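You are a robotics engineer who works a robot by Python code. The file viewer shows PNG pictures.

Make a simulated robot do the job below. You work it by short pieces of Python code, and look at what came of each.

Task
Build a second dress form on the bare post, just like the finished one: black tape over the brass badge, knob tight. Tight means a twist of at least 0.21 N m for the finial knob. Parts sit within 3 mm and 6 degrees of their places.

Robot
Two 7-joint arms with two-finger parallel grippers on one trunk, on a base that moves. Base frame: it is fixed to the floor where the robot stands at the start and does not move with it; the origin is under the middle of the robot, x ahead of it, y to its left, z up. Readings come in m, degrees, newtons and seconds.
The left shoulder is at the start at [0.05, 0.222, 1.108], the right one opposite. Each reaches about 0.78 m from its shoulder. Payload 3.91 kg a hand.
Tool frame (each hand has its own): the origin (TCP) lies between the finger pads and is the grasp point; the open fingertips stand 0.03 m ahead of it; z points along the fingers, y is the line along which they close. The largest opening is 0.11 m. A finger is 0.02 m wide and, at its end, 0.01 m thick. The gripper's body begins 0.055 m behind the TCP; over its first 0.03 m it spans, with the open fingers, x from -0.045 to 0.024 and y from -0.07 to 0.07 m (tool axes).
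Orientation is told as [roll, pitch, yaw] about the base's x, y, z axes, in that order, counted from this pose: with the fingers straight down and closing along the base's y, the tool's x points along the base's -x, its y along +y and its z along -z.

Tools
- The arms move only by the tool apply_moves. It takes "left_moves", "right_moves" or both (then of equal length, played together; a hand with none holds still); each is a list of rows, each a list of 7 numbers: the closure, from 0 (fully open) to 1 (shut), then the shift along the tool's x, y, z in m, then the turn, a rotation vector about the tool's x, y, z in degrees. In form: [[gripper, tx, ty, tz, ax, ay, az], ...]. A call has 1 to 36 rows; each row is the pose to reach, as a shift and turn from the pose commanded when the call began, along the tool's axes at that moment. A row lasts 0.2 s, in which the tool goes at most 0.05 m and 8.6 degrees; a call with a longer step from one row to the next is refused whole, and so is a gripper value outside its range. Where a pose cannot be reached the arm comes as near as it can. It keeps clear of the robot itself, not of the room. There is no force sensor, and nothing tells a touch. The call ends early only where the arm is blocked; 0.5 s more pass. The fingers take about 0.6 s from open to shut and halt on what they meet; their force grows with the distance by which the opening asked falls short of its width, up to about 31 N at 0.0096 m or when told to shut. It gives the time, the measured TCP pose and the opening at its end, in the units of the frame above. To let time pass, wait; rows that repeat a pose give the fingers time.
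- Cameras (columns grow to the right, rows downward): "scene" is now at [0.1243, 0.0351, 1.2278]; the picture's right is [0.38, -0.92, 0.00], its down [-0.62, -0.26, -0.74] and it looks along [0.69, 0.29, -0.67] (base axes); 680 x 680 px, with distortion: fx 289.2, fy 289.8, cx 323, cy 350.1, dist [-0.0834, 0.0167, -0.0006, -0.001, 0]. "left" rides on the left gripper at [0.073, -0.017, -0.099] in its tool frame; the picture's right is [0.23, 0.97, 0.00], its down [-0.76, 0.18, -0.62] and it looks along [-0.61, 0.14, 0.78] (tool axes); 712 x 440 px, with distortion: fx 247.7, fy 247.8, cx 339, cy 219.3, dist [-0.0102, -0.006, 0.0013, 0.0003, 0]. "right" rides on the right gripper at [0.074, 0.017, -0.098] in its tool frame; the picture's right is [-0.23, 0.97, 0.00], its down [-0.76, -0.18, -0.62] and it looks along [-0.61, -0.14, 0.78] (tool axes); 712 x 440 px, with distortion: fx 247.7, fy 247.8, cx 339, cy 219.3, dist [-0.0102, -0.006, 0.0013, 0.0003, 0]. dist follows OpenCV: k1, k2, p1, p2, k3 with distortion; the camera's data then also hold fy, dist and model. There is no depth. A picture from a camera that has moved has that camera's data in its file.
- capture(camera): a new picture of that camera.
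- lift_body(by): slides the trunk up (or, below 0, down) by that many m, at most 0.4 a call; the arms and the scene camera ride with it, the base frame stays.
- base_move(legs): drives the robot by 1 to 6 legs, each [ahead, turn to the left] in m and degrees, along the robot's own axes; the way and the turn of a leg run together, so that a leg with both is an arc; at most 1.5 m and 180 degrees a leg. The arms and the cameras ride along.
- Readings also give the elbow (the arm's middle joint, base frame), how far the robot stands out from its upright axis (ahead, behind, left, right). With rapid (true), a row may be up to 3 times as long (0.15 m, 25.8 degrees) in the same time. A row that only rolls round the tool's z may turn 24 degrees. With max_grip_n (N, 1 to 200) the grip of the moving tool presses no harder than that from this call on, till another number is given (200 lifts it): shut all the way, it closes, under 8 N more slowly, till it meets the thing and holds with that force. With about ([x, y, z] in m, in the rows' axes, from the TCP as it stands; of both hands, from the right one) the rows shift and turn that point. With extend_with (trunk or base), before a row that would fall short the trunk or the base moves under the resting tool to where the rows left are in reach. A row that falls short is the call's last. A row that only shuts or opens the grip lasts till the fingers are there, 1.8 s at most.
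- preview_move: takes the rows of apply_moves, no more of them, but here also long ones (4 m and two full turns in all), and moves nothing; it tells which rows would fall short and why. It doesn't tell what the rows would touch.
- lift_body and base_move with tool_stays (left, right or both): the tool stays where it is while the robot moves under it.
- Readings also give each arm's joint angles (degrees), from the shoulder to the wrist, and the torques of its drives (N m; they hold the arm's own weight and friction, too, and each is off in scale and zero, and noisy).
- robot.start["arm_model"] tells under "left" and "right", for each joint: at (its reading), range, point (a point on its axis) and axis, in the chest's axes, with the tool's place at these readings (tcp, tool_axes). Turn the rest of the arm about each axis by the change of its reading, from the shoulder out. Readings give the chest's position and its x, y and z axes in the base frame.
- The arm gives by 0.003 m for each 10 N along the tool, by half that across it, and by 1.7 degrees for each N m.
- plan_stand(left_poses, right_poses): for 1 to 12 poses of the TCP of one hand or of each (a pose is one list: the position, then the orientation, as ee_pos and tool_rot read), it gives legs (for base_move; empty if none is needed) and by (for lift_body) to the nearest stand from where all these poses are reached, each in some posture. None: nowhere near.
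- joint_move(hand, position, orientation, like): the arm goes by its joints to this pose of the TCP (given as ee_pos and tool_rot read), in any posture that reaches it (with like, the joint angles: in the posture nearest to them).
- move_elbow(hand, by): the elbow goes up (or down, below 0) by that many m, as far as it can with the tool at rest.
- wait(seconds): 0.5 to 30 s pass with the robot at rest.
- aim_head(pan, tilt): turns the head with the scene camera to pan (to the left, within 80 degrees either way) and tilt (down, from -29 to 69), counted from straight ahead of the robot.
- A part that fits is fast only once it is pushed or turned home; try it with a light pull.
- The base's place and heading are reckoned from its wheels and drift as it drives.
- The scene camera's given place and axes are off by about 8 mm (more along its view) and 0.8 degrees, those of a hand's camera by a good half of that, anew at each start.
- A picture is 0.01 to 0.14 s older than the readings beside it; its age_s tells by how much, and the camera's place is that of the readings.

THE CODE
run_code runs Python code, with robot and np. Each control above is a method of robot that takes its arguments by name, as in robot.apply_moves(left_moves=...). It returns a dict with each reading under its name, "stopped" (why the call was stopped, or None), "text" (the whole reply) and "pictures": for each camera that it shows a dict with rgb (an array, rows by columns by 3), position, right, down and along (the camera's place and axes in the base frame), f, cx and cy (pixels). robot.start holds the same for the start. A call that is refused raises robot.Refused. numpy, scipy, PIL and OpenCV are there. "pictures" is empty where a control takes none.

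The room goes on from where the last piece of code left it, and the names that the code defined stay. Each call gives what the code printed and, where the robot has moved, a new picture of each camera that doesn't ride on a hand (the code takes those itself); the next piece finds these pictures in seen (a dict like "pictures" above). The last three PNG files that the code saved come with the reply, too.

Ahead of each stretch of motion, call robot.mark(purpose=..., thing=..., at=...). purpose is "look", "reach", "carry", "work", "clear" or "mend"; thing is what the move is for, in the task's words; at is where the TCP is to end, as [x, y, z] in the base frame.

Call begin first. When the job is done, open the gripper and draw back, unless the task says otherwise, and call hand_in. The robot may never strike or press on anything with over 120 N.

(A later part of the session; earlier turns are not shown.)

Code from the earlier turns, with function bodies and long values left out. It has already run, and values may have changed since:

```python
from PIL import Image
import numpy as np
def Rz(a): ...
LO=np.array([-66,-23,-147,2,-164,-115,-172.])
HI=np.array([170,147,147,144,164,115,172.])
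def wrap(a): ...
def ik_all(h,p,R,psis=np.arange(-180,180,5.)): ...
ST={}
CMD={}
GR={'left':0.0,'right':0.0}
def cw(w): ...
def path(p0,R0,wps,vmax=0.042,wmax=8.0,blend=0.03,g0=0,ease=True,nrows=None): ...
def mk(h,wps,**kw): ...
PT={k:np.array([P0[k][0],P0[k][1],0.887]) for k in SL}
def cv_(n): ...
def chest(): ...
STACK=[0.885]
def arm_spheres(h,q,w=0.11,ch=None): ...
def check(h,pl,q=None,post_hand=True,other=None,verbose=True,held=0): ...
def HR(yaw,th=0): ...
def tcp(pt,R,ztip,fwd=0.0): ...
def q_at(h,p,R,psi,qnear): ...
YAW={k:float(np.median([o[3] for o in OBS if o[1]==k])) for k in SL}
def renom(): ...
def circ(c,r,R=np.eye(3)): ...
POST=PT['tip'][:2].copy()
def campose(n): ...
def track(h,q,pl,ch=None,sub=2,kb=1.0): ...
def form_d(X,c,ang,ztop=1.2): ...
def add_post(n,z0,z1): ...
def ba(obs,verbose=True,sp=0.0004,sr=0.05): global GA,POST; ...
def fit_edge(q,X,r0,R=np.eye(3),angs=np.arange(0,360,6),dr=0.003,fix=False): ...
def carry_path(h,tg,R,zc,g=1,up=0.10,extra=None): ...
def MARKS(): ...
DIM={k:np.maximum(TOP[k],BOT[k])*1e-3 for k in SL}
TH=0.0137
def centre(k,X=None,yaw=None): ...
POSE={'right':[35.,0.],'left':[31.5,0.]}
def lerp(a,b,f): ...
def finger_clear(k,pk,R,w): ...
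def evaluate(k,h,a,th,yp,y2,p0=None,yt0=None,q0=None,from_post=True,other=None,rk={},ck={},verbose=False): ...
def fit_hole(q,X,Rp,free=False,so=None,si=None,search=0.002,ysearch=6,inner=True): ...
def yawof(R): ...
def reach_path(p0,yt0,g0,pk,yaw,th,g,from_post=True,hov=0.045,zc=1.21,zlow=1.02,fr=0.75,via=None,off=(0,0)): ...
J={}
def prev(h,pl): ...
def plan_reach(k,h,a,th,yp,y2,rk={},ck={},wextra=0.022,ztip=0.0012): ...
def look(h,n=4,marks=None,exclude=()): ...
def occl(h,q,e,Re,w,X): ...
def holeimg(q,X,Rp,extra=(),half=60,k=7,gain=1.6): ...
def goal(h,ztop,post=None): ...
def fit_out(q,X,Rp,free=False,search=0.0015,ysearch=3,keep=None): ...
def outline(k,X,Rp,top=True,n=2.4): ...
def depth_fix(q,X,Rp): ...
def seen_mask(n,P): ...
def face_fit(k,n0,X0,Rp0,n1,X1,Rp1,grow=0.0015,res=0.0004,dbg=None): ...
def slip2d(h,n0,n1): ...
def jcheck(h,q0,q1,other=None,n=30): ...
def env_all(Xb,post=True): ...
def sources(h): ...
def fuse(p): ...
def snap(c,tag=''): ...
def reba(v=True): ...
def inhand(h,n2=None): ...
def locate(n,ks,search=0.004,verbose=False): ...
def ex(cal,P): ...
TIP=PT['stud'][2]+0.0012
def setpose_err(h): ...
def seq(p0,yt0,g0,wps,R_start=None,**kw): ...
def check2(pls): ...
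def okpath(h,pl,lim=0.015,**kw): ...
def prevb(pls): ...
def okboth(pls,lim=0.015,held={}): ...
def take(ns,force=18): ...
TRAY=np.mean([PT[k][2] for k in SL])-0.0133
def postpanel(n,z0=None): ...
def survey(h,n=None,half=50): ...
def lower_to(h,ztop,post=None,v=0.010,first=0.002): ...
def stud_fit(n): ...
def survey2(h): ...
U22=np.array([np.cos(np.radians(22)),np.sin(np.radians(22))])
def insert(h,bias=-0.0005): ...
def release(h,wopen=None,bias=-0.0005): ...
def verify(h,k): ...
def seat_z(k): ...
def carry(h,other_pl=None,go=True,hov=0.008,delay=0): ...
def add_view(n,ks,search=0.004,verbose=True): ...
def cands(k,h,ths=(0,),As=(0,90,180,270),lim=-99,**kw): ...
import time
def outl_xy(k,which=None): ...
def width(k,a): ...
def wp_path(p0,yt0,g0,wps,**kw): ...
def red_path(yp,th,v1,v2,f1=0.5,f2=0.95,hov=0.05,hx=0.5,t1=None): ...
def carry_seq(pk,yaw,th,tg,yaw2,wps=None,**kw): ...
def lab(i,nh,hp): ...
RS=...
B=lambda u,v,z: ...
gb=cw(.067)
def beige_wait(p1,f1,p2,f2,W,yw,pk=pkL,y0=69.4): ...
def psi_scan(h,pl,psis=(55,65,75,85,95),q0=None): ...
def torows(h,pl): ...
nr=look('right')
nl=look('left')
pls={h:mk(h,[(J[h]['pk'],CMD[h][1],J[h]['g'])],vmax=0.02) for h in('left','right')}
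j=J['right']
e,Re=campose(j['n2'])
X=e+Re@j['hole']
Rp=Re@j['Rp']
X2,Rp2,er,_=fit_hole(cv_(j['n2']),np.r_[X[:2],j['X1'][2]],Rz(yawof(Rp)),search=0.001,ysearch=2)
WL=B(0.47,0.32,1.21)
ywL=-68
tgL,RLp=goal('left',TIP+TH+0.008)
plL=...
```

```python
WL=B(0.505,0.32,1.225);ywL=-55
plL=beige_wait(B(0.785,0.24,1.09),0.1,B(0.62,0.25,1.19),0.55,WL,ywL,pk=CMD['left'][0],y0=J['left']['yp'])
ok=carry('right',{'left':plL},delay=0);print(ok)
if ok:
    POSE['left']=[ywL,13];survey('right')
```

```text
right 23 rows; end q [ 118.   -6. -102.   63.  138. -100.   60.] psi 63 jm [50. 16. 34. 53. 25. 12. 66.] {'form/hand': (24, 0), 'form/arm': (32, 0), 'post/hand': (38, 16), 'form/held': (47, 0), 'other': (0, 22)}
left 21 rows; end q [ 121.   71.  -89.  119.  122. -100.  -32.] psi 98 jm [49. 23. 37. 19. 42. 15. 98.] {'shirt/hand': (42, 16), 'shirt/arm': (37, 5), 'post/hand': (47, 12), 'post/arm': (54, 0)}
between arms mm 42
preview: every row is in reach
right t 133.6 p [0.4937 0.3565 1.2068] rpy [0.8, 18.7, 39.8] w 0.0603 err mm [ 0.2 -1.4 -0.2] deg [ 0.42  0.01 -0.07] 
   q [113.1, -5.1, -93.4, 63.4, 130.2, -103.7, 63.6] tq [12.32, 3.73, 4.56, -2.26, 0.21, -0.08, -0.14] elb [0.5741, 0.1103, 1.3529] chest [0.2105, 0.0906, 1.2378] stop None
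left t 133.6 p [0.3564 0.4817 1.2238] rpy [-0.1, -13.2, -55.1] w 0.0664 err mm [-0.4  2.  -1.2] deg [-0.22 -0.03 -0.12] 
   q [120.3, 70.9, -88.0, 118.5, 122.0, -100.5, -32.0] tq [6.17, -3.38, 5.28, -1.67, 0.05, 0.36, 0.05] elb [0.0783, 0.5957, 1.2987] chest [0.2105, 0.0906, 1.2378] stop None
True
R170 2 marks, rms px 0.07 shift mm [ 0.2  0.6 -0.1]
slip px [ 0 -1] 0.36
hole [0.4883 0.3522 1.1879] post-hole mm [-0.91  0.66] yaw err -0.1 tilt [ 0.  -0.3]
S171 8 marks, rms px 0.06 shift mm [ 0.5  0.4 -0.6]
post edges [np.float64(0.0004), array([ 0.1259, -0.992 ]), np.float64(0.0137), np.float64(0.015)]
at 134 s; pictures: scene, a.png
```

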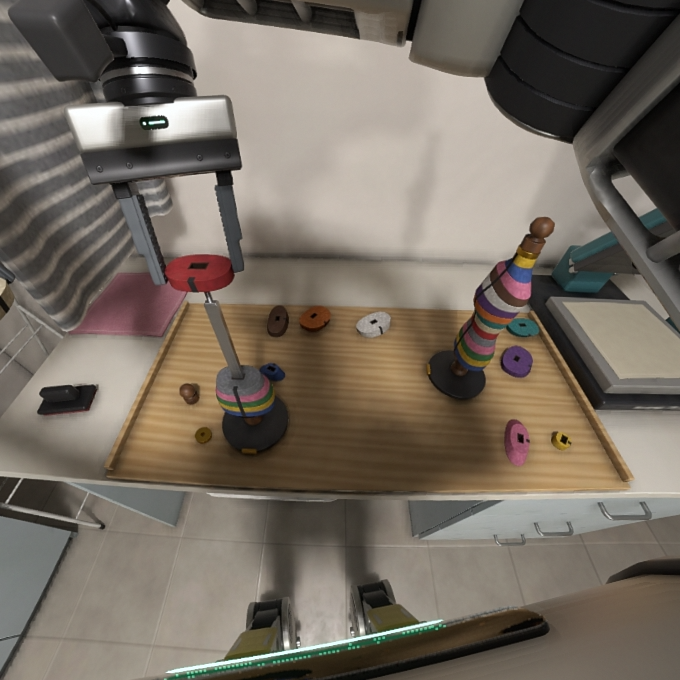

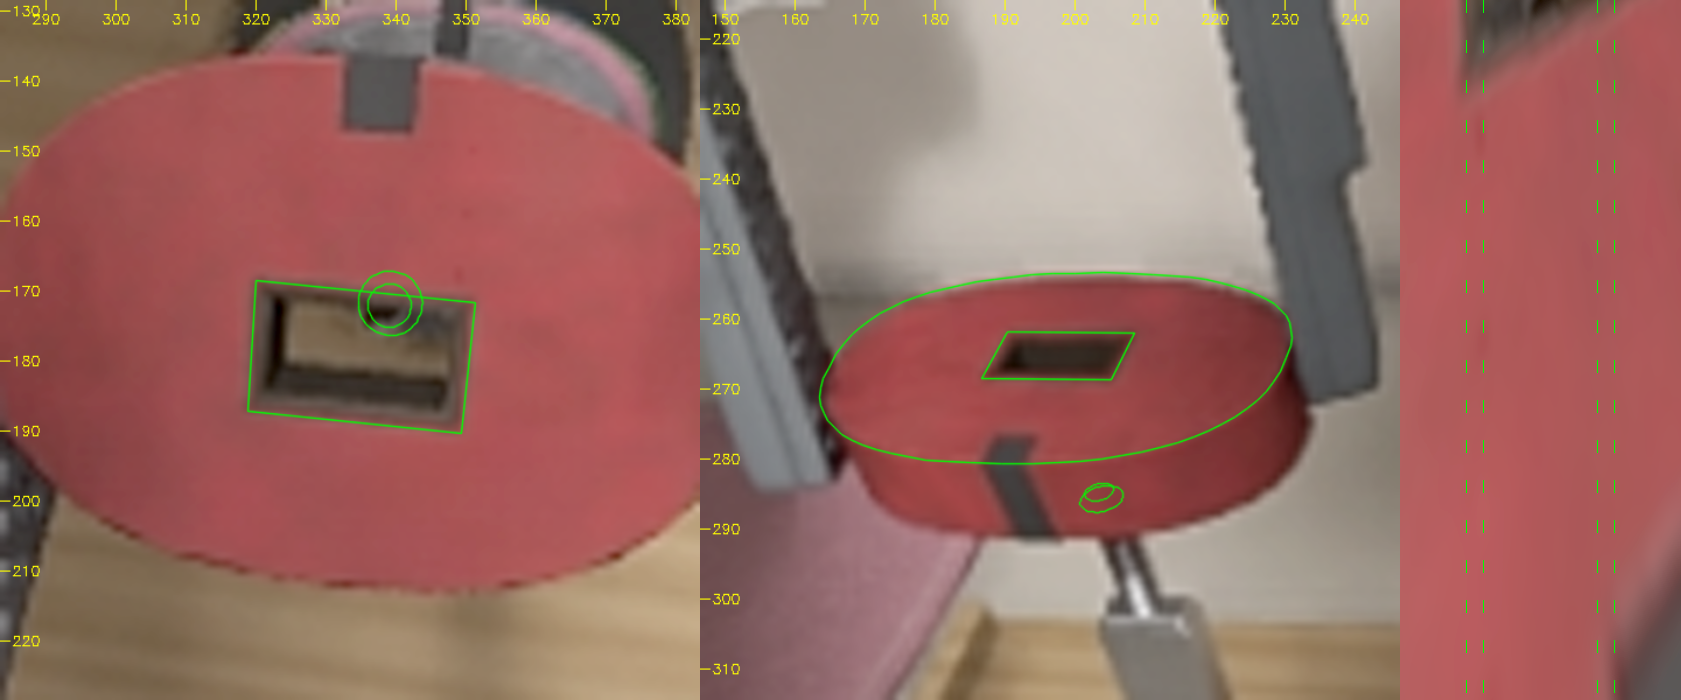

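```python
lower_to('right',1.1605,POST-0.001*U22);survey2('right')
```

```text
correction mm [ -1.8   0.4 -27.5] deg [-0.3 -0.   0.1]
right t 135.0 p [0.4919 0.3586 1.1793] rpy [0.2, 18.9, 39.7] w 0.0603 err mm [ 0.2  0.2 -0.2] deg [ 0.21 -0.19 -0.02] 
   q [110.4, -5.0, -94.6, 65.9, 128.2, -101.0, 64.4] tq [12.45, 3.4, 4.92, -2.0, 0.36, -0.1, -0.15] elb [0.5819, 0.111, 1.3387] chest [0.2099, 0.0921, 1.2374] stop None
R172 2 marks, rms px 0.06 shift mm [0.2 0.1 0.1]
slip px [0 0] 0.88 hole [0.4859 0.3532 1.1598] stud-model mm [-0.3 -0.3] 0.82 stud-hole (along,across) [ 0.82 -1.02] yaw err 0.0 tilt [-0.2  0.2]
at 135 s; pictures: scene, a.png
```

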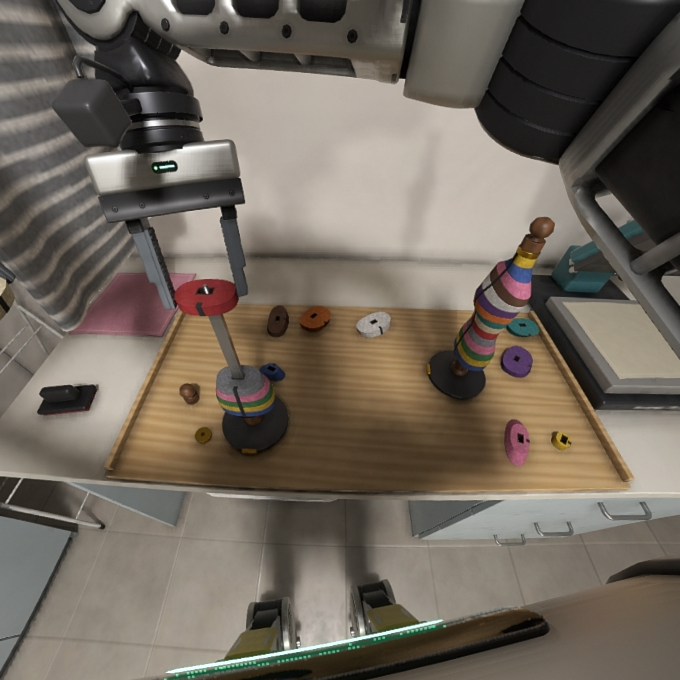

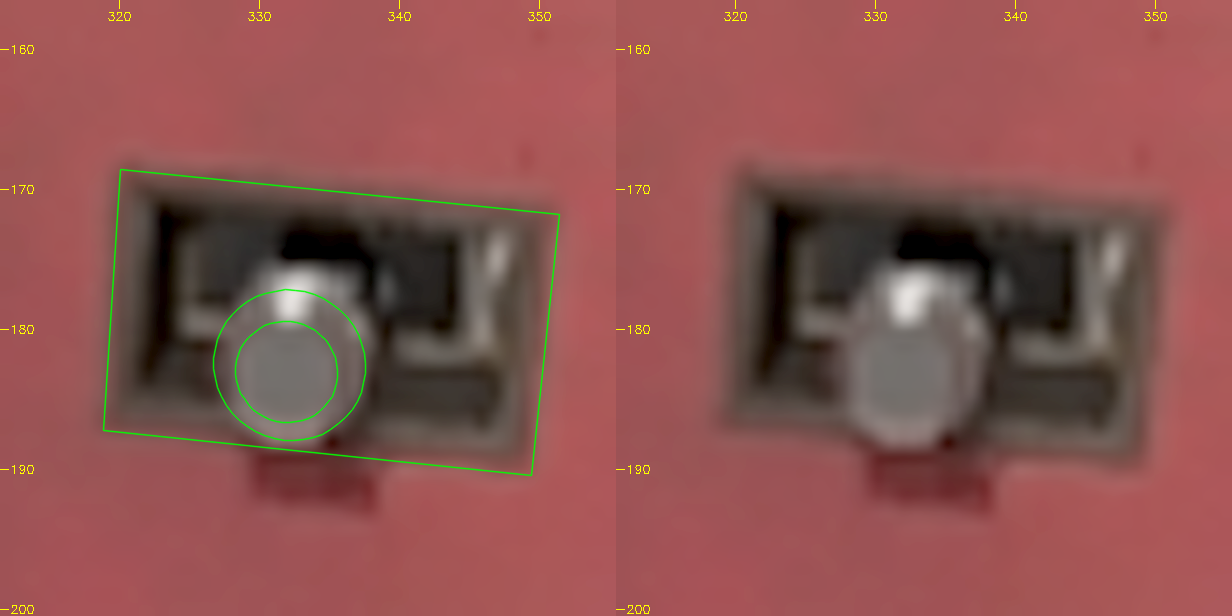

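```python
ok=insert('right',-0.0004);print(ok)
if ok: release('right')
```

```text
correction mm [ 0.9 -0.9 -0. ]
right t 136.5 p [0.4922 0.3576 1.1567] rpy [0.2, 18.9, 39.7] w 0.0603 err mm [-0.3  0.1 -2. ] deg [ 0.04 -0.39  0.01] 
   q [109.2, -4.4, -96.8, 67.9, 127.8, -98.1, 64.2] tq [12.42, 2.65, 5.1, -1.41, 0.52, -0.18, -0.15] elb [0.5858, 0.1107, 1.331] chest [0.2095, 0.0923, 1.2361] stop None
R173 3 marks, rms px 0.1 shift mm [0.2 0.3 0.3]
on post: top z 1.1376 slip px [0 0] corr 0.79
True
right t 137.6 p [0.4927 0.3585 1.126 ] rpy [0.2, 18.8, 39.7] w 0.0603 err mm [0.6 1.2 1.4] deg [ 0.11 -0.47  0.01] 
   q [105.9, -4.1, -98.3, 69.9, 125.2, -94.9, 64.5] tq [12.46, 2.19, 5.24, -1.19, 0.64, -0.18, -0.19] elb [0.591, 0.1096, 1.3168] chest [0.2097, 0.0923, 1.2362] stop None
right t 138.4 p [0.4925 0.3571 1.1245] rpy [0.4, 19.3, 39.6] w 0.0814 err mm [ 0.4 -0.2 -0.1] deg [-0.07  0.04 -0.15] 
   q [105.7, -4.0, -98.2, 69.7, 125.4, -95.1, 64.4] tq [12.86, 2.07, 5.1, -2.32, 0.29, -0.15, -0.19] elb [0.5915, 0.1114, 1.3139] chest [0.2094, 0.0922, 1.2362] stop None
R174 2 marks, rms px 0.09 shift mm [0.2 0.1 0.3]
S175 8 marks, rms px 0.07 shift mm [ 0.3  0.3 -0.6]
seat: off mm [ 0.7  0.1 -0.1] tilt/yaw [  0.3 -10.6  -0.4] corr 0.62 top z 1.0226
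at 138 s; pictures: scene, b.png, a.png
```

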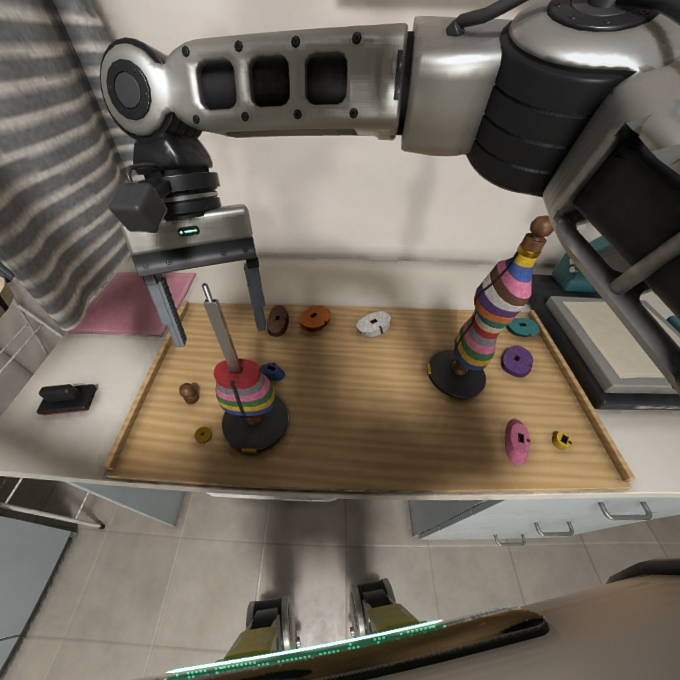

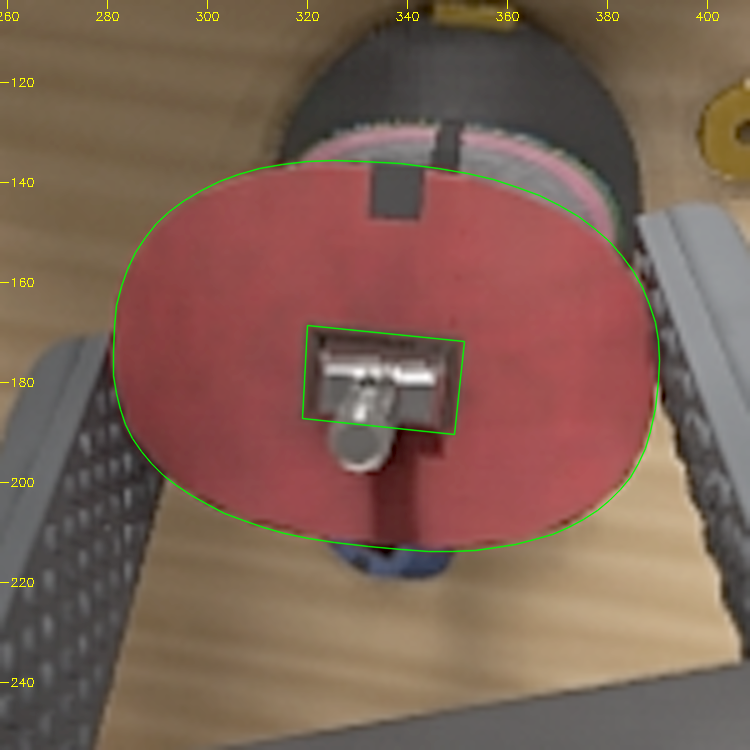

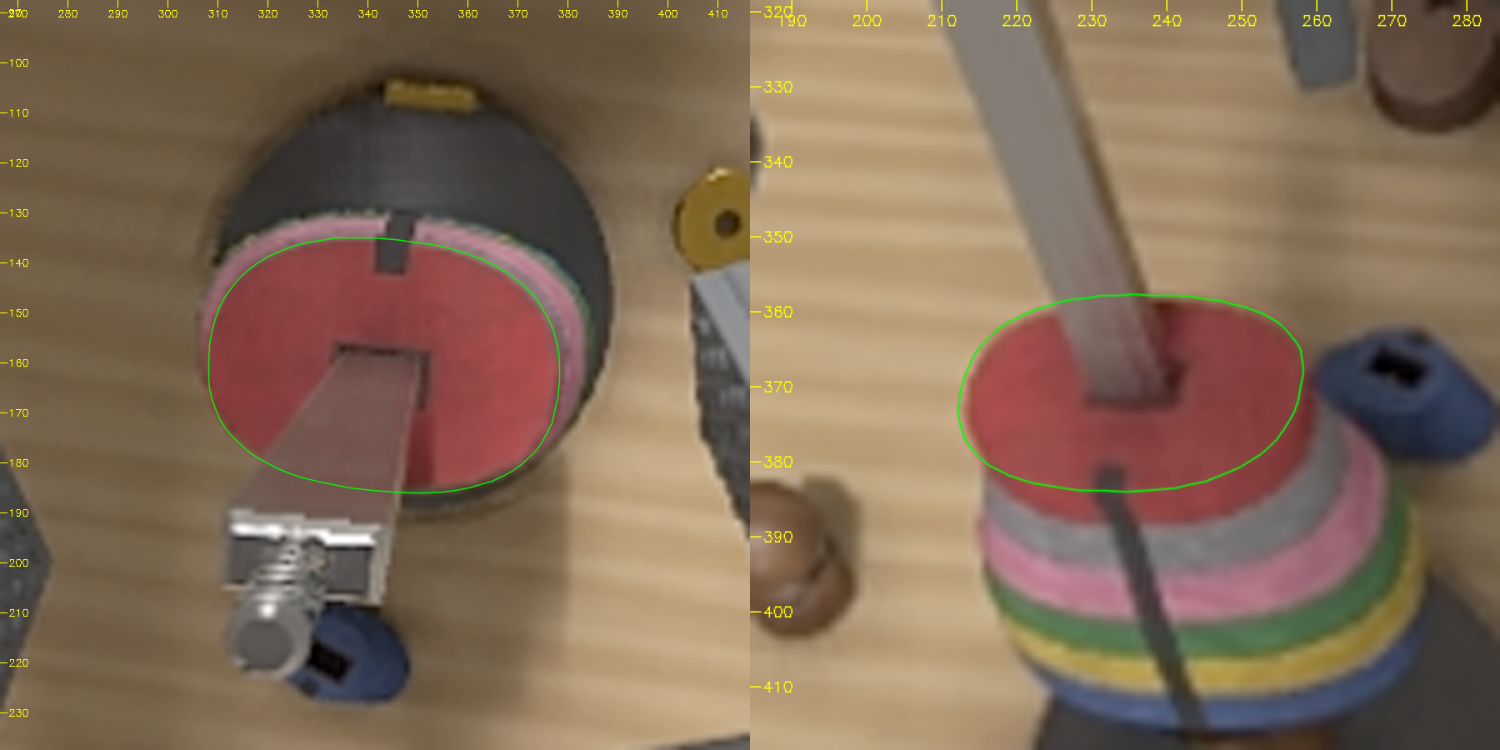

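```python
def static(k,h,As,ths,psis=(55,65,80),q0=None,wextra=0.02):
    q0=np.array(ST[h+'_joint angles']) if q0 is None else q0
    for a in As:
        for th in ths:
            yp=wrap(YAW[k]+180+a);R=HR(yp,th);w=min(0.11,width(k,a)+wextra);pk=tcp(centre(k),R,TRAY+0.0012);out=[]
            for psi in psis:
                q,E=q_at(h,pk,R,psi,np.r_[q0[:6],0])
                if q is None or q[5]>0: out.append(None);continue
                A,nh=arm_spheres(h,q,w);dd={kk:(d-A[:,3]) for kk,d in env_all(A[:,:3]).items()};kk=min(dd,key=lambda x:dd[x].min());out.append((kk,round(dd[kk].min()*1e3),'J4',round(q[3]),'J7',round(q[6]),'m',round(np.minimum(q-LO,HI-q).min())))
            R2=HR(22+a,th);hole=R.T@(PT[k]-pk);q,E=q_at(h,np.r_[POST,1.21]-R2@hole,R2,72,np.r_[q0[:6],0])
            print(k,h,'a',a,'th',th,'yp',round(yp),out,finger_clear(k,pk,R,w),'post',None if q is None else q.round().astype(int).tolist())
static('teal','right',(0,270,90,180),(-10,0,10),psis=(60,75))
```

```text
teal right a 0 th -10 yp 29 [None, None] (-24, 'rim') post [118, -1, -91, 73, 127, -98, 85]
teal right a 0 th 0 yp 29 [('press', 19, 'J4', 26, 'J7', -19, 'm', 24), ('press', 19, 'J4', 26, 'J7', -18, 'm', 24)] (-24, 'rim') post [119, 0, -89, 80, 118, -96, 91]
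teal right a 0 th 10 yp 29 [('press', 18, 'J4', 49, 'J7', -10, 'm', 28), ('press', 18, 'J4', 49, 'J7', -8, 'm', 47)] (-24, 'rim') post [119, 0, -86, 87, 109, -96, 97]
teal right a 270 th -10 yp -61 [None, None] (17, 'rim') post [119, 7, -89, 89, -61, 85, 2]
teal right a 270 th 0 yp -61 [('press', 40, 'J4', 26, 'J7', 71, 'm', 24), ('press', 40, 'J4', 26, 'J7', 72, 'm', 24)] (18, 'rim') post [119, 0, -89, 80, -62, 96, 1]
teal right a 270 th 10 yp -61 [('press', 56, 'J4', 41, 'J7', 87, 'm', 29), ('press', 56, 'J4', 41, 'J7', 87, 'm', 39)] (17, 'rim') post [118, -8, -88, 70, -64, 107, 0]
teal right a 90 th -10 yp 119 [('press', 24, 'J4', 41, 'J7', -93, 'm', 29), ('press', 24, 'J4', 41, 'J7', -93, 'm', 39)] (17, 'rim') post [118, -8, -88, 70, 116, -107, 0]
teal right a 90 th 0 yp 119 [('press', 0, 'J4', 26, 'J7', -109, 'm', 24), ('press', 0, 'J4', 26, 'J7', -108, 'm', 24)] (18, 'rim') post [119, 0, -89, 80, 118, -96, 1]
teal right a 90 th 10 yp 119 [None, None] (17, 'rim') post [119, 7, -89, 89, 119, -85, 2]
teal right a 180 th -10 yp -151 [('press', 18, 'J4', 49, 'J7', 170, 'm', 2), ('press', 18, 'J4', 49, 'J7', 172, 'm', 0)] (-24, 'rim') post [119, 0, -86, 87, 109, -96, -83]
teal right a 180 th 0 yp -151 [('press', 19, 'J4', 26, 'J7', 161, 'm', 11), ('press', 19, 'J4', 26, 'J7', 162, 'm', 10)] (-24, 'rim') post [119, 0, -89, 80, 118, -96, -89]
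teal right a 180 th 10 yp -151 [None, None] (-24, 'rim') post [118, -1, -91, 73, 127, -98, -95]
at 138 s; pictures: none, as the robot has not moved
```

```python
def score(r,n,cap=0.04,ex=('other',)):
    cl={k:(round(x[0]*1e3),x[1]) for k,x in r[1].items() if x[0]<0.06 and k not in ex}
    s=sum(max(0,cap*1e3-x[0])**2 for x in cl.values())/20+sum(max(0,14-m)**2 for m in r[2])/4+n
    return s,cl
def opt(make,x0,sig,h,q0=None,held=0,iters=70,tmax=60,seed=0,other=None,ex=('other',)):
    rng=np.random.default_rng(seed);t0=time.time();best=None;x0=np.array(x0,float);sig=np.array(sig,float)
    for it in range(iters):
        x=x0 if it==0 else (best[1] if best else x0)+rng.normal(size=len(x0))*sig*(1 if it<iters/2 else .5)*(rng.random(len(x0))<0.6)
        pl=make(x);r=check(h,pl,q0,other=other,verbose=False,held=held)
        if r is None: continue
        s,cl=score(r,len(pl),ex=ex)
        if best is None or s<best[0]: best=(s,x,cl,r,len(pl))
        if time.time()-t0>tmax: break
    if best: print('score',round(best[0],1),'rows',best[4],'x',best[1].round(3).tolist(),best[2],'jm',best[3][2].round(),'q',best[3][0].round())
    return best
def reach2(h,k,a,th,yp,y2,x,wextra=0.02,hov=0.045,from_post=True,ck=None,p0=None,yt0=None,g0=None,setJ=False,ztip=0.0012):
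    p0=CMD[h][0] if p0 is None else p0;y0,t0=POSE[h] if yt0 is None else yt0;g0=GR[h] if g0 is None else g0
    R=HR(yp,th);g=cw(min(0.11,width(k,a)+wextra));pk=tcp(centre(k),R,TRAY+ztip);f1,f2=np.clip(x[6:8],0,1);f1=min(f1,f2);hv=pk+[0,0,hov]
    w=[((*p0[:2],max(p0[2],1.225)),y0,t0,g0)] if from_post else []
    v2=np.array(x[3:6]);v2[2]=max(v2[2],hv[2]+0.04)
    w+=[(x[:3],lerp(y0,yp,f1),lerp(t0,th,f1),g),(v2,lerp(y0,yp,f2),lerp(t0,th,f2),g),(hv,yp,th,g)]
    pl=wp_path(p0,(y0,t0),g0,w,blend=0.04)
    if setJ: J[h]=dict(k=k,a=a,th=th,yp=yp,y2=y2,ck=ck,g=g,pk=pk,ztip=ztip);return pl+pl[-1:]
    return pl+path(hv,R,[(pk,R,g)],g0=g,vmax=0.03)
def ck2(x): f1,f2=np.clip(x[6:8],0,1);f1=min(f1,f2);return dict(wps=[(1,(0,0,0.04),0,0),(0,(x[0],x[1],max(x[2],0.99)),f1,0),(0,(x[3],x[4],max(x[5],1.1)),f2,0)],zc=1.228)
def carry2(h,k,a,th,yp,y2,x):
    R=HR(yp,th);pk=tcp(centre(k),R,TRAY+0.0012);hole=R.T@(PT[k]-pk);R2=HR(y2,th);tg=np.r_[POST,1.188]-R2@hole;g=cw(width(k,a))
    pl=carry_seq(pk,yp,th,tg,y2,**ck2(x));pl=pl+path(tg,R2,[(np.r_[tg[:2],tg[2]-1.188+max(1.1035,seat_z(k))],R2,1)],g0=1);return [(p,R_,g) for p,R_,_ in pl]
SG=[.03,.03,.025,.03,.03,.03,.15,.15]
def plan(k,h,a,th,yp,y2,xr=None,xc=None,q0=None,iters=60,**kw):
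    c=centre(k)[:2];p0=kw.get('p0',CMD[h][0])
    xr=xr or [*lerp(p0[:2],c,.6),1.21,*c,1.03,.6,1];xc=xc or [*c,1.03,*lerp(c,POST,.45),1.22,.05,.6]
    b1=opt(lambda x:reach2(h,k,a,th,yp,y2,x,**kw),xr,SG,h,q0,iters=iters)
    if b1 is None: print('no reach');return None
    b2=opt(lambda x:carry2(h,k,a,th,yp,y2,x),xc,SG,h,b1[3][0],held=DIM[k][2],iters=iters)
    if b2 is None: print('no carry');return None
    return dict(k=k,h=h,a=a,th=th,yp=yp,y2=y2,xr=b1[1],xc=b2[1],kw=kw,qend=b2[3][0],qpick=b1[3][0])
def use(P,**kw): return reach2(P['h'],P['k'],P['a'],P['th'],P['yp'],P['y2'],P['xr'],ck=ck2(P['xc']),setJ=True,**{**{k:v for k,v in P['kw'].items() if k not in('p0','yt0','g0')},**kw})
xr=[0.80,0.10,1.25,0.92,-0.07,1.08,.6,1];xc=[0.92,-0.07,1.08,0.80,0.12,1.25,.05,.5]
P1=plan('teal','right',90,-8,118.6,112,xr,xc)
P2=plan('teal','right',285,5,-46.4,-53,xr,xc)
R=HR(-46.4,5);print(finger_clear('teal',tcp(centre('teal'),R,TRAY),R,width('teal',285)+0.02))
```

```text
score 57.0 rows 27 x [0.834, 0.095, 1.219, 0.939, -0.077, 1.062, 0.755, 0.996] {'form/hand': (49, 13), 'press/hand': (19, 25), 'post/hand': (30, 3)} jm [42. 18. 22. 37. 28. 11. 76.] q [  83.   47. -119.   39.  106.  -65.  -96.]
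score 51.0 rows 29 x [0.968, -0.019, 1.059, 0.728, 0.173, 1.226, -0.082, 0.575] {'form/hand': (40, 9), 'form/arm': (46, 4), 'press/hand': (19, 0), 'post/hand': (44, 19), 'form/held': (44, 9), 'press/held': (47, 0)} jm [39. 15. 27. 18. 31. 17. 71.] q [ 122.   -8. -111.   82.  127.  -80.   -3.]
score 30.1 rows 27 x [0.815, 0.129, 1.257, 0.904, -0.035, 1.048, 0.629, 1.07] {'press/hand': (38, 26), 'post/hand': (34, 3)} jm [40. 18. 23. 36. 27. 12. 91.] q [  83.   48. -118.   38.  109.  -64.   66.]
score 30.5 rows 29 x [0.92, -0.07, 1.076, 0.8, 0.12, 1.258, -0.028, 0.685] {'form/hand': (49, 9), 'press/hand': (41, 0), 'post/hand': (55, 19), 'form/held': (59, 8), 'press/held': (47, 0)} jm [32. 12. 24. 38. 22. 15. 17.] q [ 134.  -11. -123.   86.  141.  -67.  155.]
(6, 'rim')
at 138 s; pictures: none, as the robot has not moved
```

```python
P1['th']=-10
pl=use(P1);psi_scan('right',pl)
J['left']['yp']=ywL;J['left']['ck']=dict(wps=[],zc=1.226)
ok=carry('left',{'right':pl},delay=5);print(ok)
if ok:
    POSE['right']=[P1['yp'],P1['th']];survey('left')
```

```text
arm clearance by elbow angle {55: (101, 21, 'form'), 65: (104, 21, 'form'), 75: (104, 22, 'press'), 85: (104, 22, 'press'), 95: (98, 16, 'form')} tracked psi [73, 65, 59, 56, 62, 69, 68, 62]
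left 24 rows; end q [ 124.   24. -105.   94.  132.  -96. -123.] psi 67 jm [45. 47. 42. 26. 32. 15. 48.] {'shirt/hand': (40, 10), 'post/hand': (30, 15), 'other': (-33, 22)}
right 24 rows; end q [  92.   51. -122.   47.  102.  -68.  -91.] psi 61 jm [42. 18. 22. 45. 28. 10. 80.] {'form/hand': (49, 13), 'press/hand': (24, 22), 'post/hand': (30, 3)}
between arms mm 76
preview: every row is in reach
left t 143.5 p [0.4874 0.3539 1.2071] rpy [-0.3, -13.2, -158.0] w 0.0664 err mm [-2.  -0.1 -0.3] deg [0.06 0.02 0.11] 
   q [115.2, 25.6, -93.1, 95.1, 124.8, -102.2, -117.6] tq [10.75, 0.37, 5.96, -1.65, 0.22, 0.01, 0.01] elb [0.2958, 0.5339, 1.3546] chest [0.2113, 0.0922, 1.2385] stop None
right t 143.5 p [ 0.9271 -0.0917  0.9475] rpy [-0.1, 10.2, 118.4] w 0.0747 err mm [ 0.2 -0.2 -0.8] deg [-0.13 -0.18 -0.18] 
   q [89.4, 51.4, -116.8, 47.2, 98.3, -69.5, -90.8] tq [13.25, 1.47, 3.43, -1.97, -0.23, -0.08, -0.14] elb [0.6539, -0.1579, 1.2262] chest [0.2113, 0.0922, 1.2385] stop None
True
L176 2 marks, rms px 0.07 shift mm [ 0.5  0.2 -0. ]
slip px [0 0] 0.72
hole [0.4864 0.3528 1.1873] post-hole mm [0.92 0.1 ] yaw err 0.2 tilt [-0.1 -0. ]
S177 8 marks, rms px 0.07 shift mm [ 0.5  0.2 -0.7]
post edges [np.float64(-0.0003), array([-0.5125,  0.8587]), np.float64(0.0151), np.float64(0.0145)]
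at 144 s; pictures: scene, a.png
```

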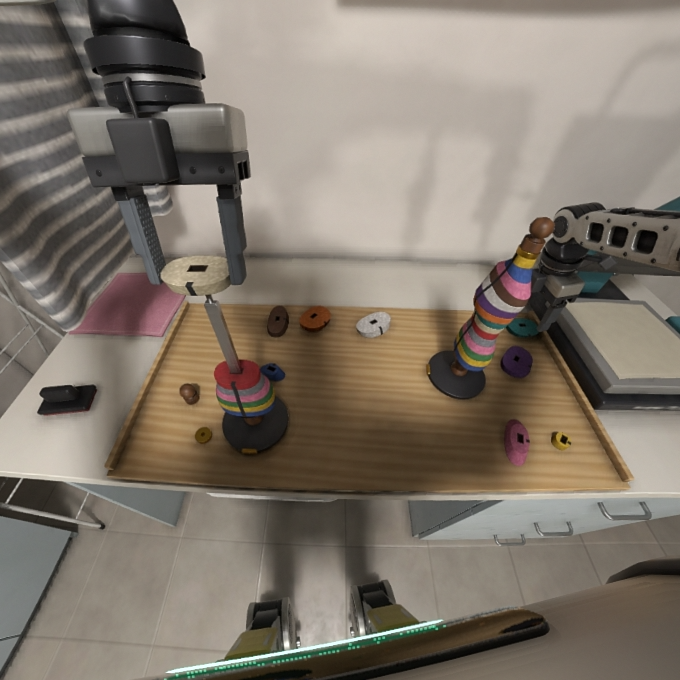

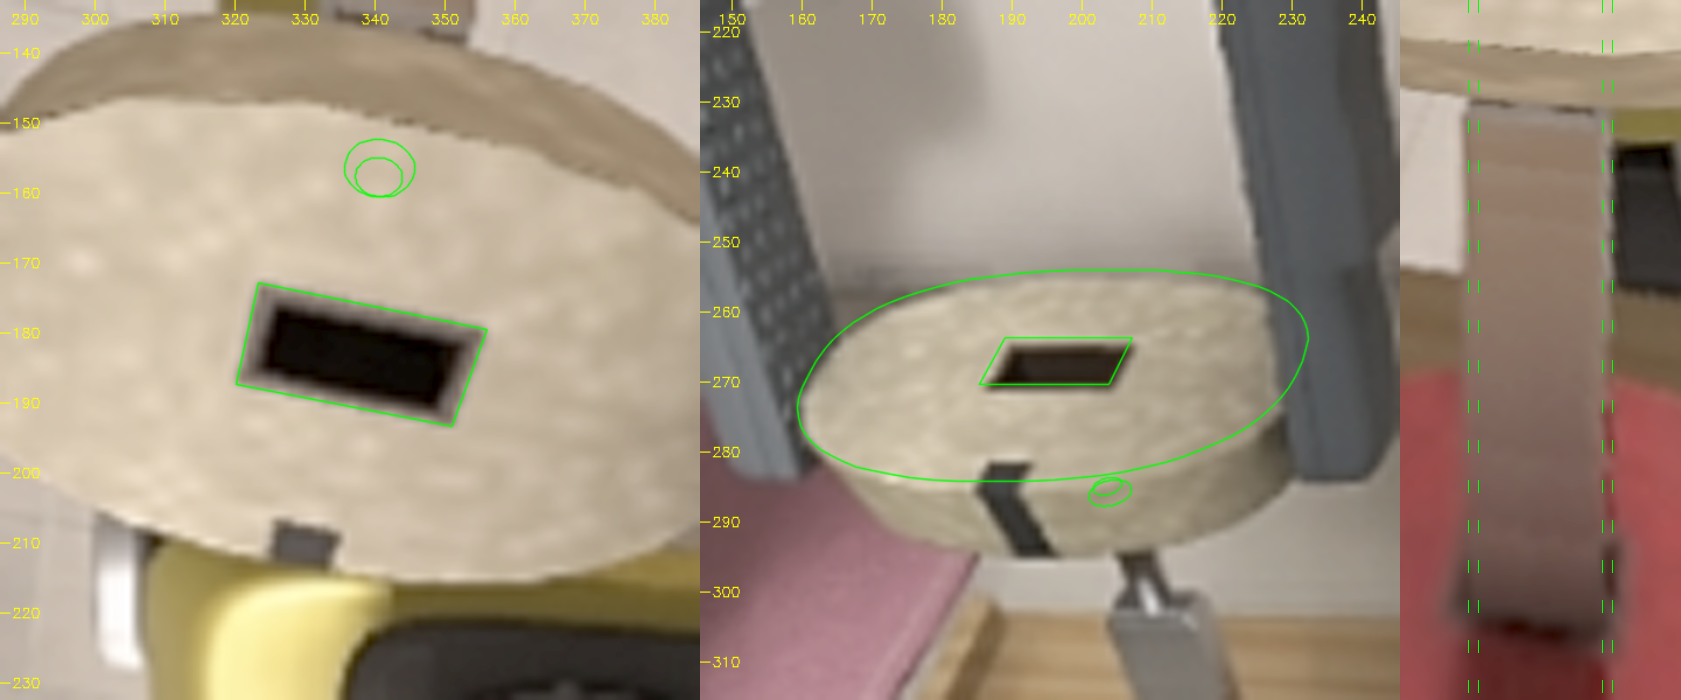

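```python
lower_to('left',1.161,POST-0.0005*U22);n=survey2('left')
def sceneview(h,half=45,save='b.png'):
    j=J[h];L=j['last'];ns=look('scene');ps=L.get('ps',POST);st=[circ(np.r_[ps,TIP],0.002),circ(np.r_[ps,TIP-0.0012],0.003)]
    Image.fromarray(holeimg(cv_(ns),L['X'],L['Rp'],st+[outline(j['k'],L['X'],L['Rp'])],half=half,k=720//(2*half),gain=1.3)).save(save)
sceneview('left')
```

```text
correction mm [  0.5  -0.1 -26.3] deg [-0.   0.1 -0.2]
left t 144.8 p [0.489  0.3531 1.1822] rpy [-0.3, -13.2, -158.0] w 0.0664 err mm [-0.9 -0.8  1.1] deg [ 0.09 -0.06  0.27] 
   q [112.6, 26.1, -93.9, 97.3, 122.4, -99.7, -117.0] tq [10.49, 0.57, 5.86, -1.25, 0.16, 0.14, -0.01] elb [0.2944, 0.5362, 1.3437] chest [0.2114, 0.0922, 1.2385] stop None
L178 2 marks, rms px 0.1 shift mm [-0.1  0.   0. ]
slip px [0 0] 0.97 hole [0.4867 0.3516 1.1627] stud-model mm [-0.5 -1.2] 0.81 stud-hole (along,across) [0.07 0.01] yaw err 0.2 tilt [-0.1 -0. ]
S179 8 marks, rms px 0.06 shift mm [ 0.5  0.2 -0.6]
at 145 s; pictures: scene, a.png, b.png
```

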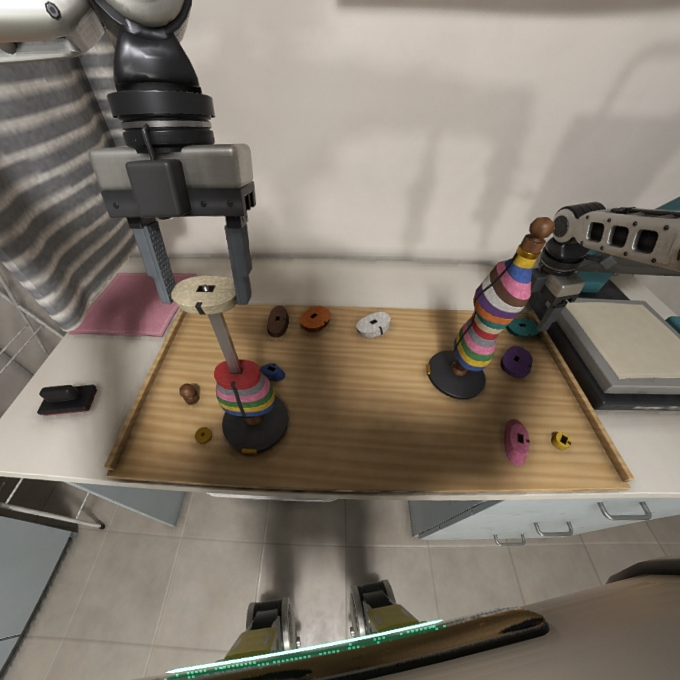

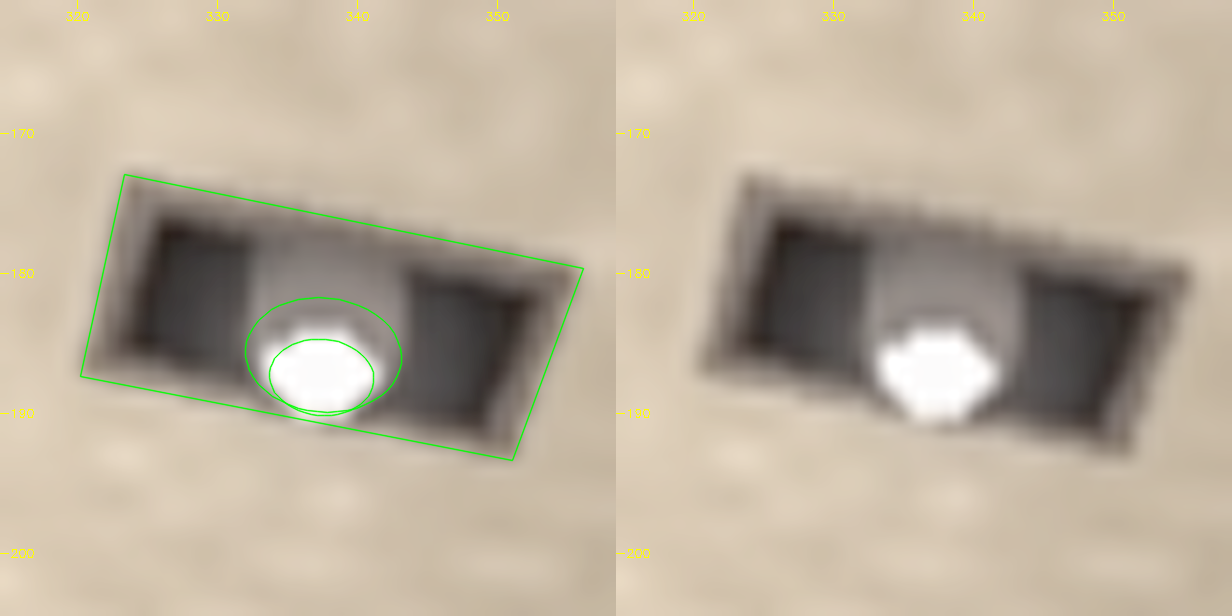

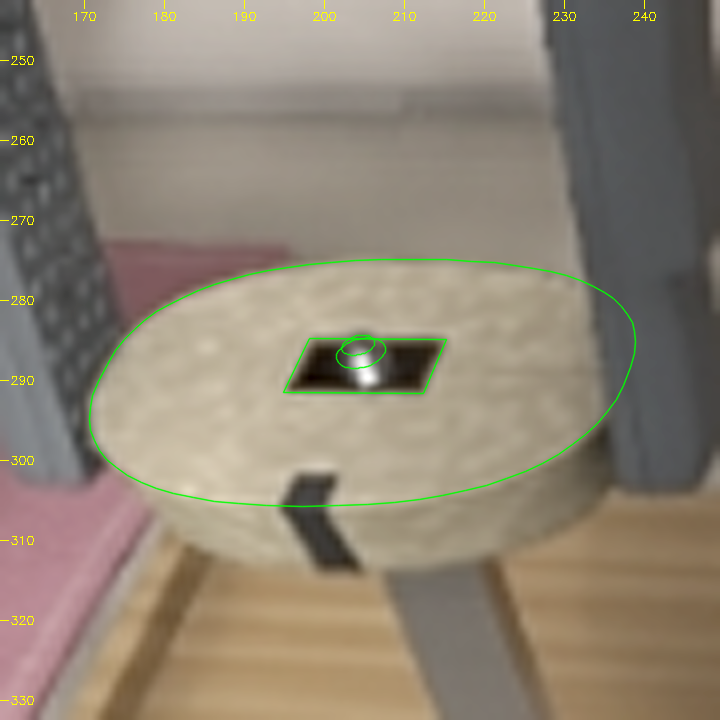

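```python
ok=insert('left',-0.0002);print(ok)
if ok: release('left',bias=0)
```

```text
correction mm [-0.1 -0.  -0. ]
left t 146.2 p [0.4898 0.3535 1.1578] rpy [-0.2, -13.7, -158.5] w 0.0664 err mm [-0.  -0.4  0.4] deg [-0.16  0.27 -0.04] 
   q [110.7, 26.0, -96.2, 98.3, 120.8, -97.2, -117.9] tq [10.64, 0.69, 6.12, -1.66, -0.21, 0.34, -0.01] elb [0.2988, 0.5387, 1.3335] chest [0.2111, 0.0921, 1.2382] stop None
L180 2 marks, rms px 0.11 shift mm [ 0.   0.5 -0.2]
on post: top z 1.1377 slip px [0 0] corr 0.74
True
left t 147.4 p [0.4886 0.353  1.1225] rpy [-0.2, -13.5, -158.5] w 0.0664 err mm [-1.2 -0.9 -0.8] deg [-0.09  0.08 -0.04] 
   q [107.0, 26.7, -97.7, 100.6, 116.8, -93.8, -117.3] tq [10.68, 0.65, 5.93, -0.72, 0.22, -0.01, 0.0] elb [0.3008, 0.5457, 1.3136] chest [0.2115, 0.0922, 1.2382] stop None
left t 148.2 p [0.4886 0.3531 1.1224] rpy [-0.2, -13.6, -158.5] w 0.0874 err mm [-1.2 -0.8 -0.9] deg [-0.12  0.17 -0.04] 
   q [107.0, 26.7, -97.7, 100.6, 116.8, -93.8, -117.3] tq [11.17, -0.21, 6.08, -0.83, 0.23, 0.0, -0.01] elb [0.2996, 0.5462, 1.3157] chest [0.2115, 0.0922, 1.2382] stop None
L181 2 marks, rms px 0.05 shift mm [ 0.1  0.3 -0.1]
S182 8 marks, rms px 0.06 shift mm [ 0.4  0.2 -0.6]
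seat: off mm [ 0.5  0.8 -0.5] tilt/yaw [-0.6 -1.9 -0.5] corr 0.52 top z 1.0359
at 148 s; pictures: scene, b.png, a.png
```

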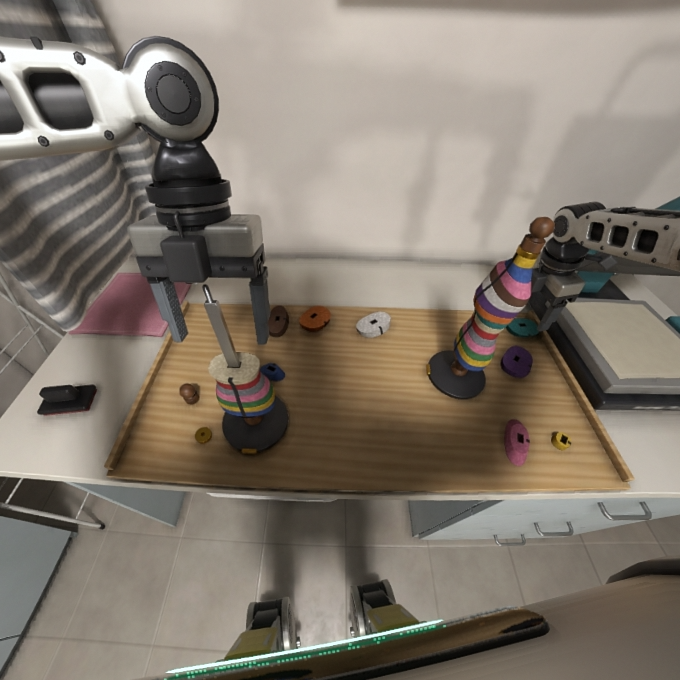

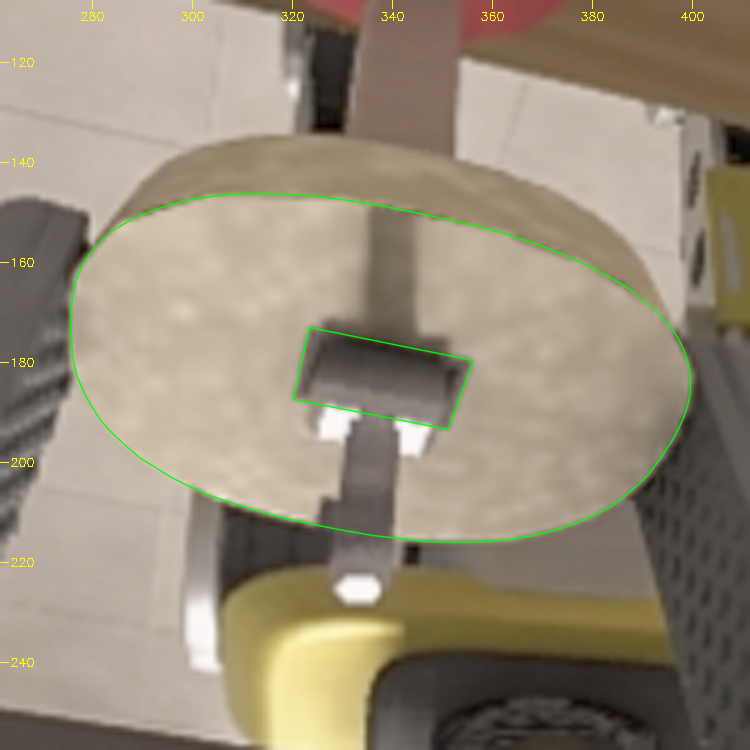

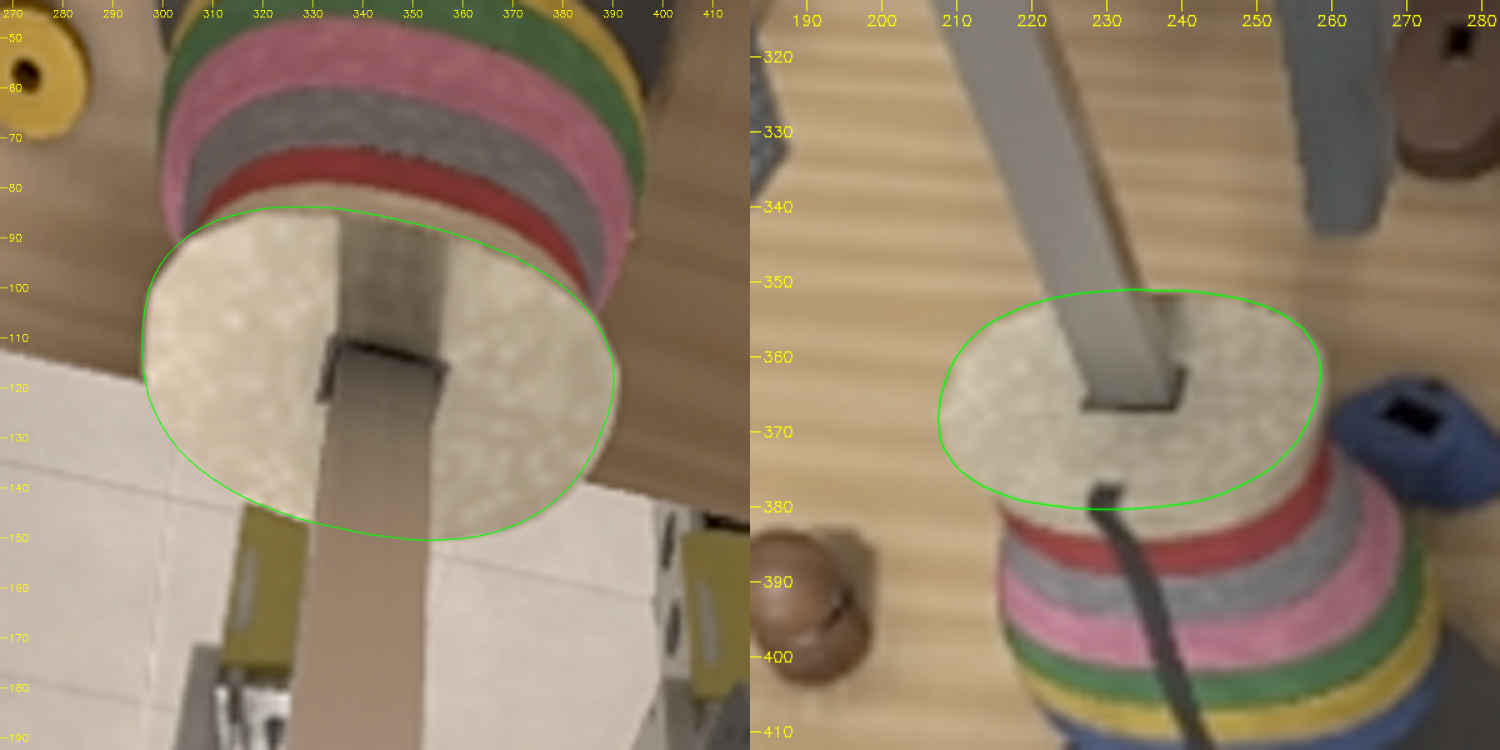

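```python
def qsol(h,p,R,psi):
    c,C=chest();Q,E,W,PS=ik_all(h,C.T@(p-c),C.T@R,np.array([float(psi)]));Q=[q for q in Q if q[5]<0 and q[1]<90]
    return Q[0] if len(Q) else None
def static2(k,h,As,ths,wextra=0.02,minc=12,minm=7):
    keep=STACK[0];STACK[0]=seat_z(k)-TH;res=[]
    for a in As:
        for th in ths:
            yp=wrap(YAW[k]+180+a);R=HR(yp,th);w=min(0.11,width(k,a)+wextra);pk=tcp(centre(k),R,TRAY+0.0012);q=qsol(h,pk,R,68)
            if q is None: continue
            A,nh=arm_spheres(h,q,w);dd={kk:(d-A[:,3]) for kk,d in env_all(A[:,:3]).items()};kk=min(dd,key=lambda x:dd[x].min());m=np.minimum(q-LO,HI-q)
            R2=HR(22+a,th);hole=R.T@(PT[k]-pk);q2=qsol(h,np.r_[POST,1.2]-R2@hole,R2,65)
            if q2 is None: continue
            m2=np.minimum(q2-LO,HI-q2);A2,_=arm_spheres(h,q2,w);sh=(env_all(A2[:,:3])['shirt']-A2[:,3]).min()
            if dd[kk].min()*1e3<minc or m.min()<minm or m2.min()<minm: continue
            print(k,h,'a',a,'th',th,'yp',round(yp),kk,round(dd[kk].min()*1e3),'J4',round(q[3]),'J7',round(q[6]),finger_clear(k,pk,R,w),'| post J6',round(q2[5]),'J7',round(q2[6]),'shirt',round(sh*1e3))
    STACK[0]=keep
for k in('orange','purple','white','brown'):
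    for h in('right','left'): static2(k,h,(0,90,180,270,255,285),(-20,-10,0,10,20))
for k in('pinkS','blueS'):
    for h in('right','left'): static2(k,h,(90,270,80,100,260,280),(-30,-20,-10,0,10,20,30) if k=='blueS' else(-10,0,10))
```

```text
orange right a 0 th 10 yp 74 form 52 J4 38 J7 -9 (22, 'brown') | post J6 -91 J7 97 shirt 172
orange right a 0 th 20 yp 74 form 20 J4 55 J7 -1 (21, 'brown') | post J6 -92 J7 104 shirt 174
orange right a 90 th -10 yp 164 form 112 J4 20 J7 -99 (20, 'brown') | post J6 -102 J7 -1 shirt 170
purple right a 0 th -10 yp 70 form 15 J4 78 J7 -24 (22, 'teal') | post J6 -93 J7 84 shirt 171
purple right a 0 th 0 yp 70 form 26 J4 82 J7 -27 (22, 'teal') | post J6 -90 J7 90 shirt 172
purple right a 0 th 10 yp 70 form 35 J4 85 J7 -34 (22, 'teal') | post J6 -91 J7 97 shirt 172
purple right a 0 th 20 yp 70 form 36 J4 86 J7 -43 (22, 'teal') | post J6 -92 J7 104 shirt 173
purple right a 90 th -10 yp 160 form 18 J4 92 J7 -104 (40, 'rim') | post J6 -102 J7 -1 shirt 170
purple right a 90 th 0 yp 160 form 33 J4 82 J7 -117 (40, 'rim') | post J6 -90 J7 0 shirt 196
purple right a 90 th 10 yp 160 form 47 J4 70 J7 -129 (40, 'rim') | post J6 -79 J7 1 shirt 210
purple right a 90 th 20 yp 160 press 41 J4 55 J7 -140 (39, 'rim') | post J6 -67 J7 1 shirt 226
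purple right a 180 th -20 yp -110 form 36 J4 86 J7 137 (22, 'teal') | post J6 -92 J7 -76 shirt 177
purple right a 180 th -10 yp -110 form 35 J4 85 J7 146 (22, 'teal') | post J6 -91 J7 -83 shirt 174
purple right a 180 th 0 yp -110 form 35 J4 82 J7 153 (22, 'teal') | post J6 -90 J7 -90 shirt 172
purple right a 180 th 10 yp -110 form 30 J4 78 J7 156 (22, 'teal') | post J6 -93 J7 -96 shirt 172
purple right a 180 th 20 yp -110 form 17 J4 72 J7 158 (21, 'teal') | post J6 -96 J7 -102 shirt 171
purple right a 255 th -20 yp -35 press 40 J4 58 J7 53 (46, 'rim') | post J6 -68 J7 -159 shirt 196
purple right a 255 th -10 yp -35 form 31 J4 71 J7 65 (47, 'rim') | post J6 -79 J7 -162 shirt 170
purple right a 255 th 0 yp -35 form 15 J4 82 J7 78 (48, 'rim') | post J6 -90 J7 -165 shirt 147
purple right a 285 th -20 yp -5 press 43 J4 53 J7 28 (33, 'rim') | post J6 -69 J7 161 shirt 188
purple right a 285 th -10 yp -5 form 43 J4 69 J7 37 (33, 'rim') | post J6 -80 J7 164 shirt 165
white right a 0 th -10 yp 57 form 24 J4 30 J7 -5 (53, 'orange') | post J6 -93 J7 83 shirt 171
brown left a 90 th -20 yp -159 stack 38 J4 51 J7 -135 (5, 'orange') | post J6 -71 J7 138 shirt 103
brown left a 270 th 20 yp 21 stack 38 J4 51 J7 45 (5, 'orange') | post J6 -71 J7 -42 shirt 103
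brown left a 255 th 10 yp 6 post 17 J4 29 J7 9 (0, 'orange') | post J6 -81 J7 -51 shirt 111
brown left a 255 th 20 yp 6 stack 45 J4 52 J7 25 (0, 'orange') | post J6 -75 J7 -58 shirt 95
brown left a 285 th 20 yp 36 post 26 J4 48 J7 62 (0, 'orange') | post J6 -67 J7 -24 shirt 115
at 148 s; pictures: none, as the robot has not moved
```

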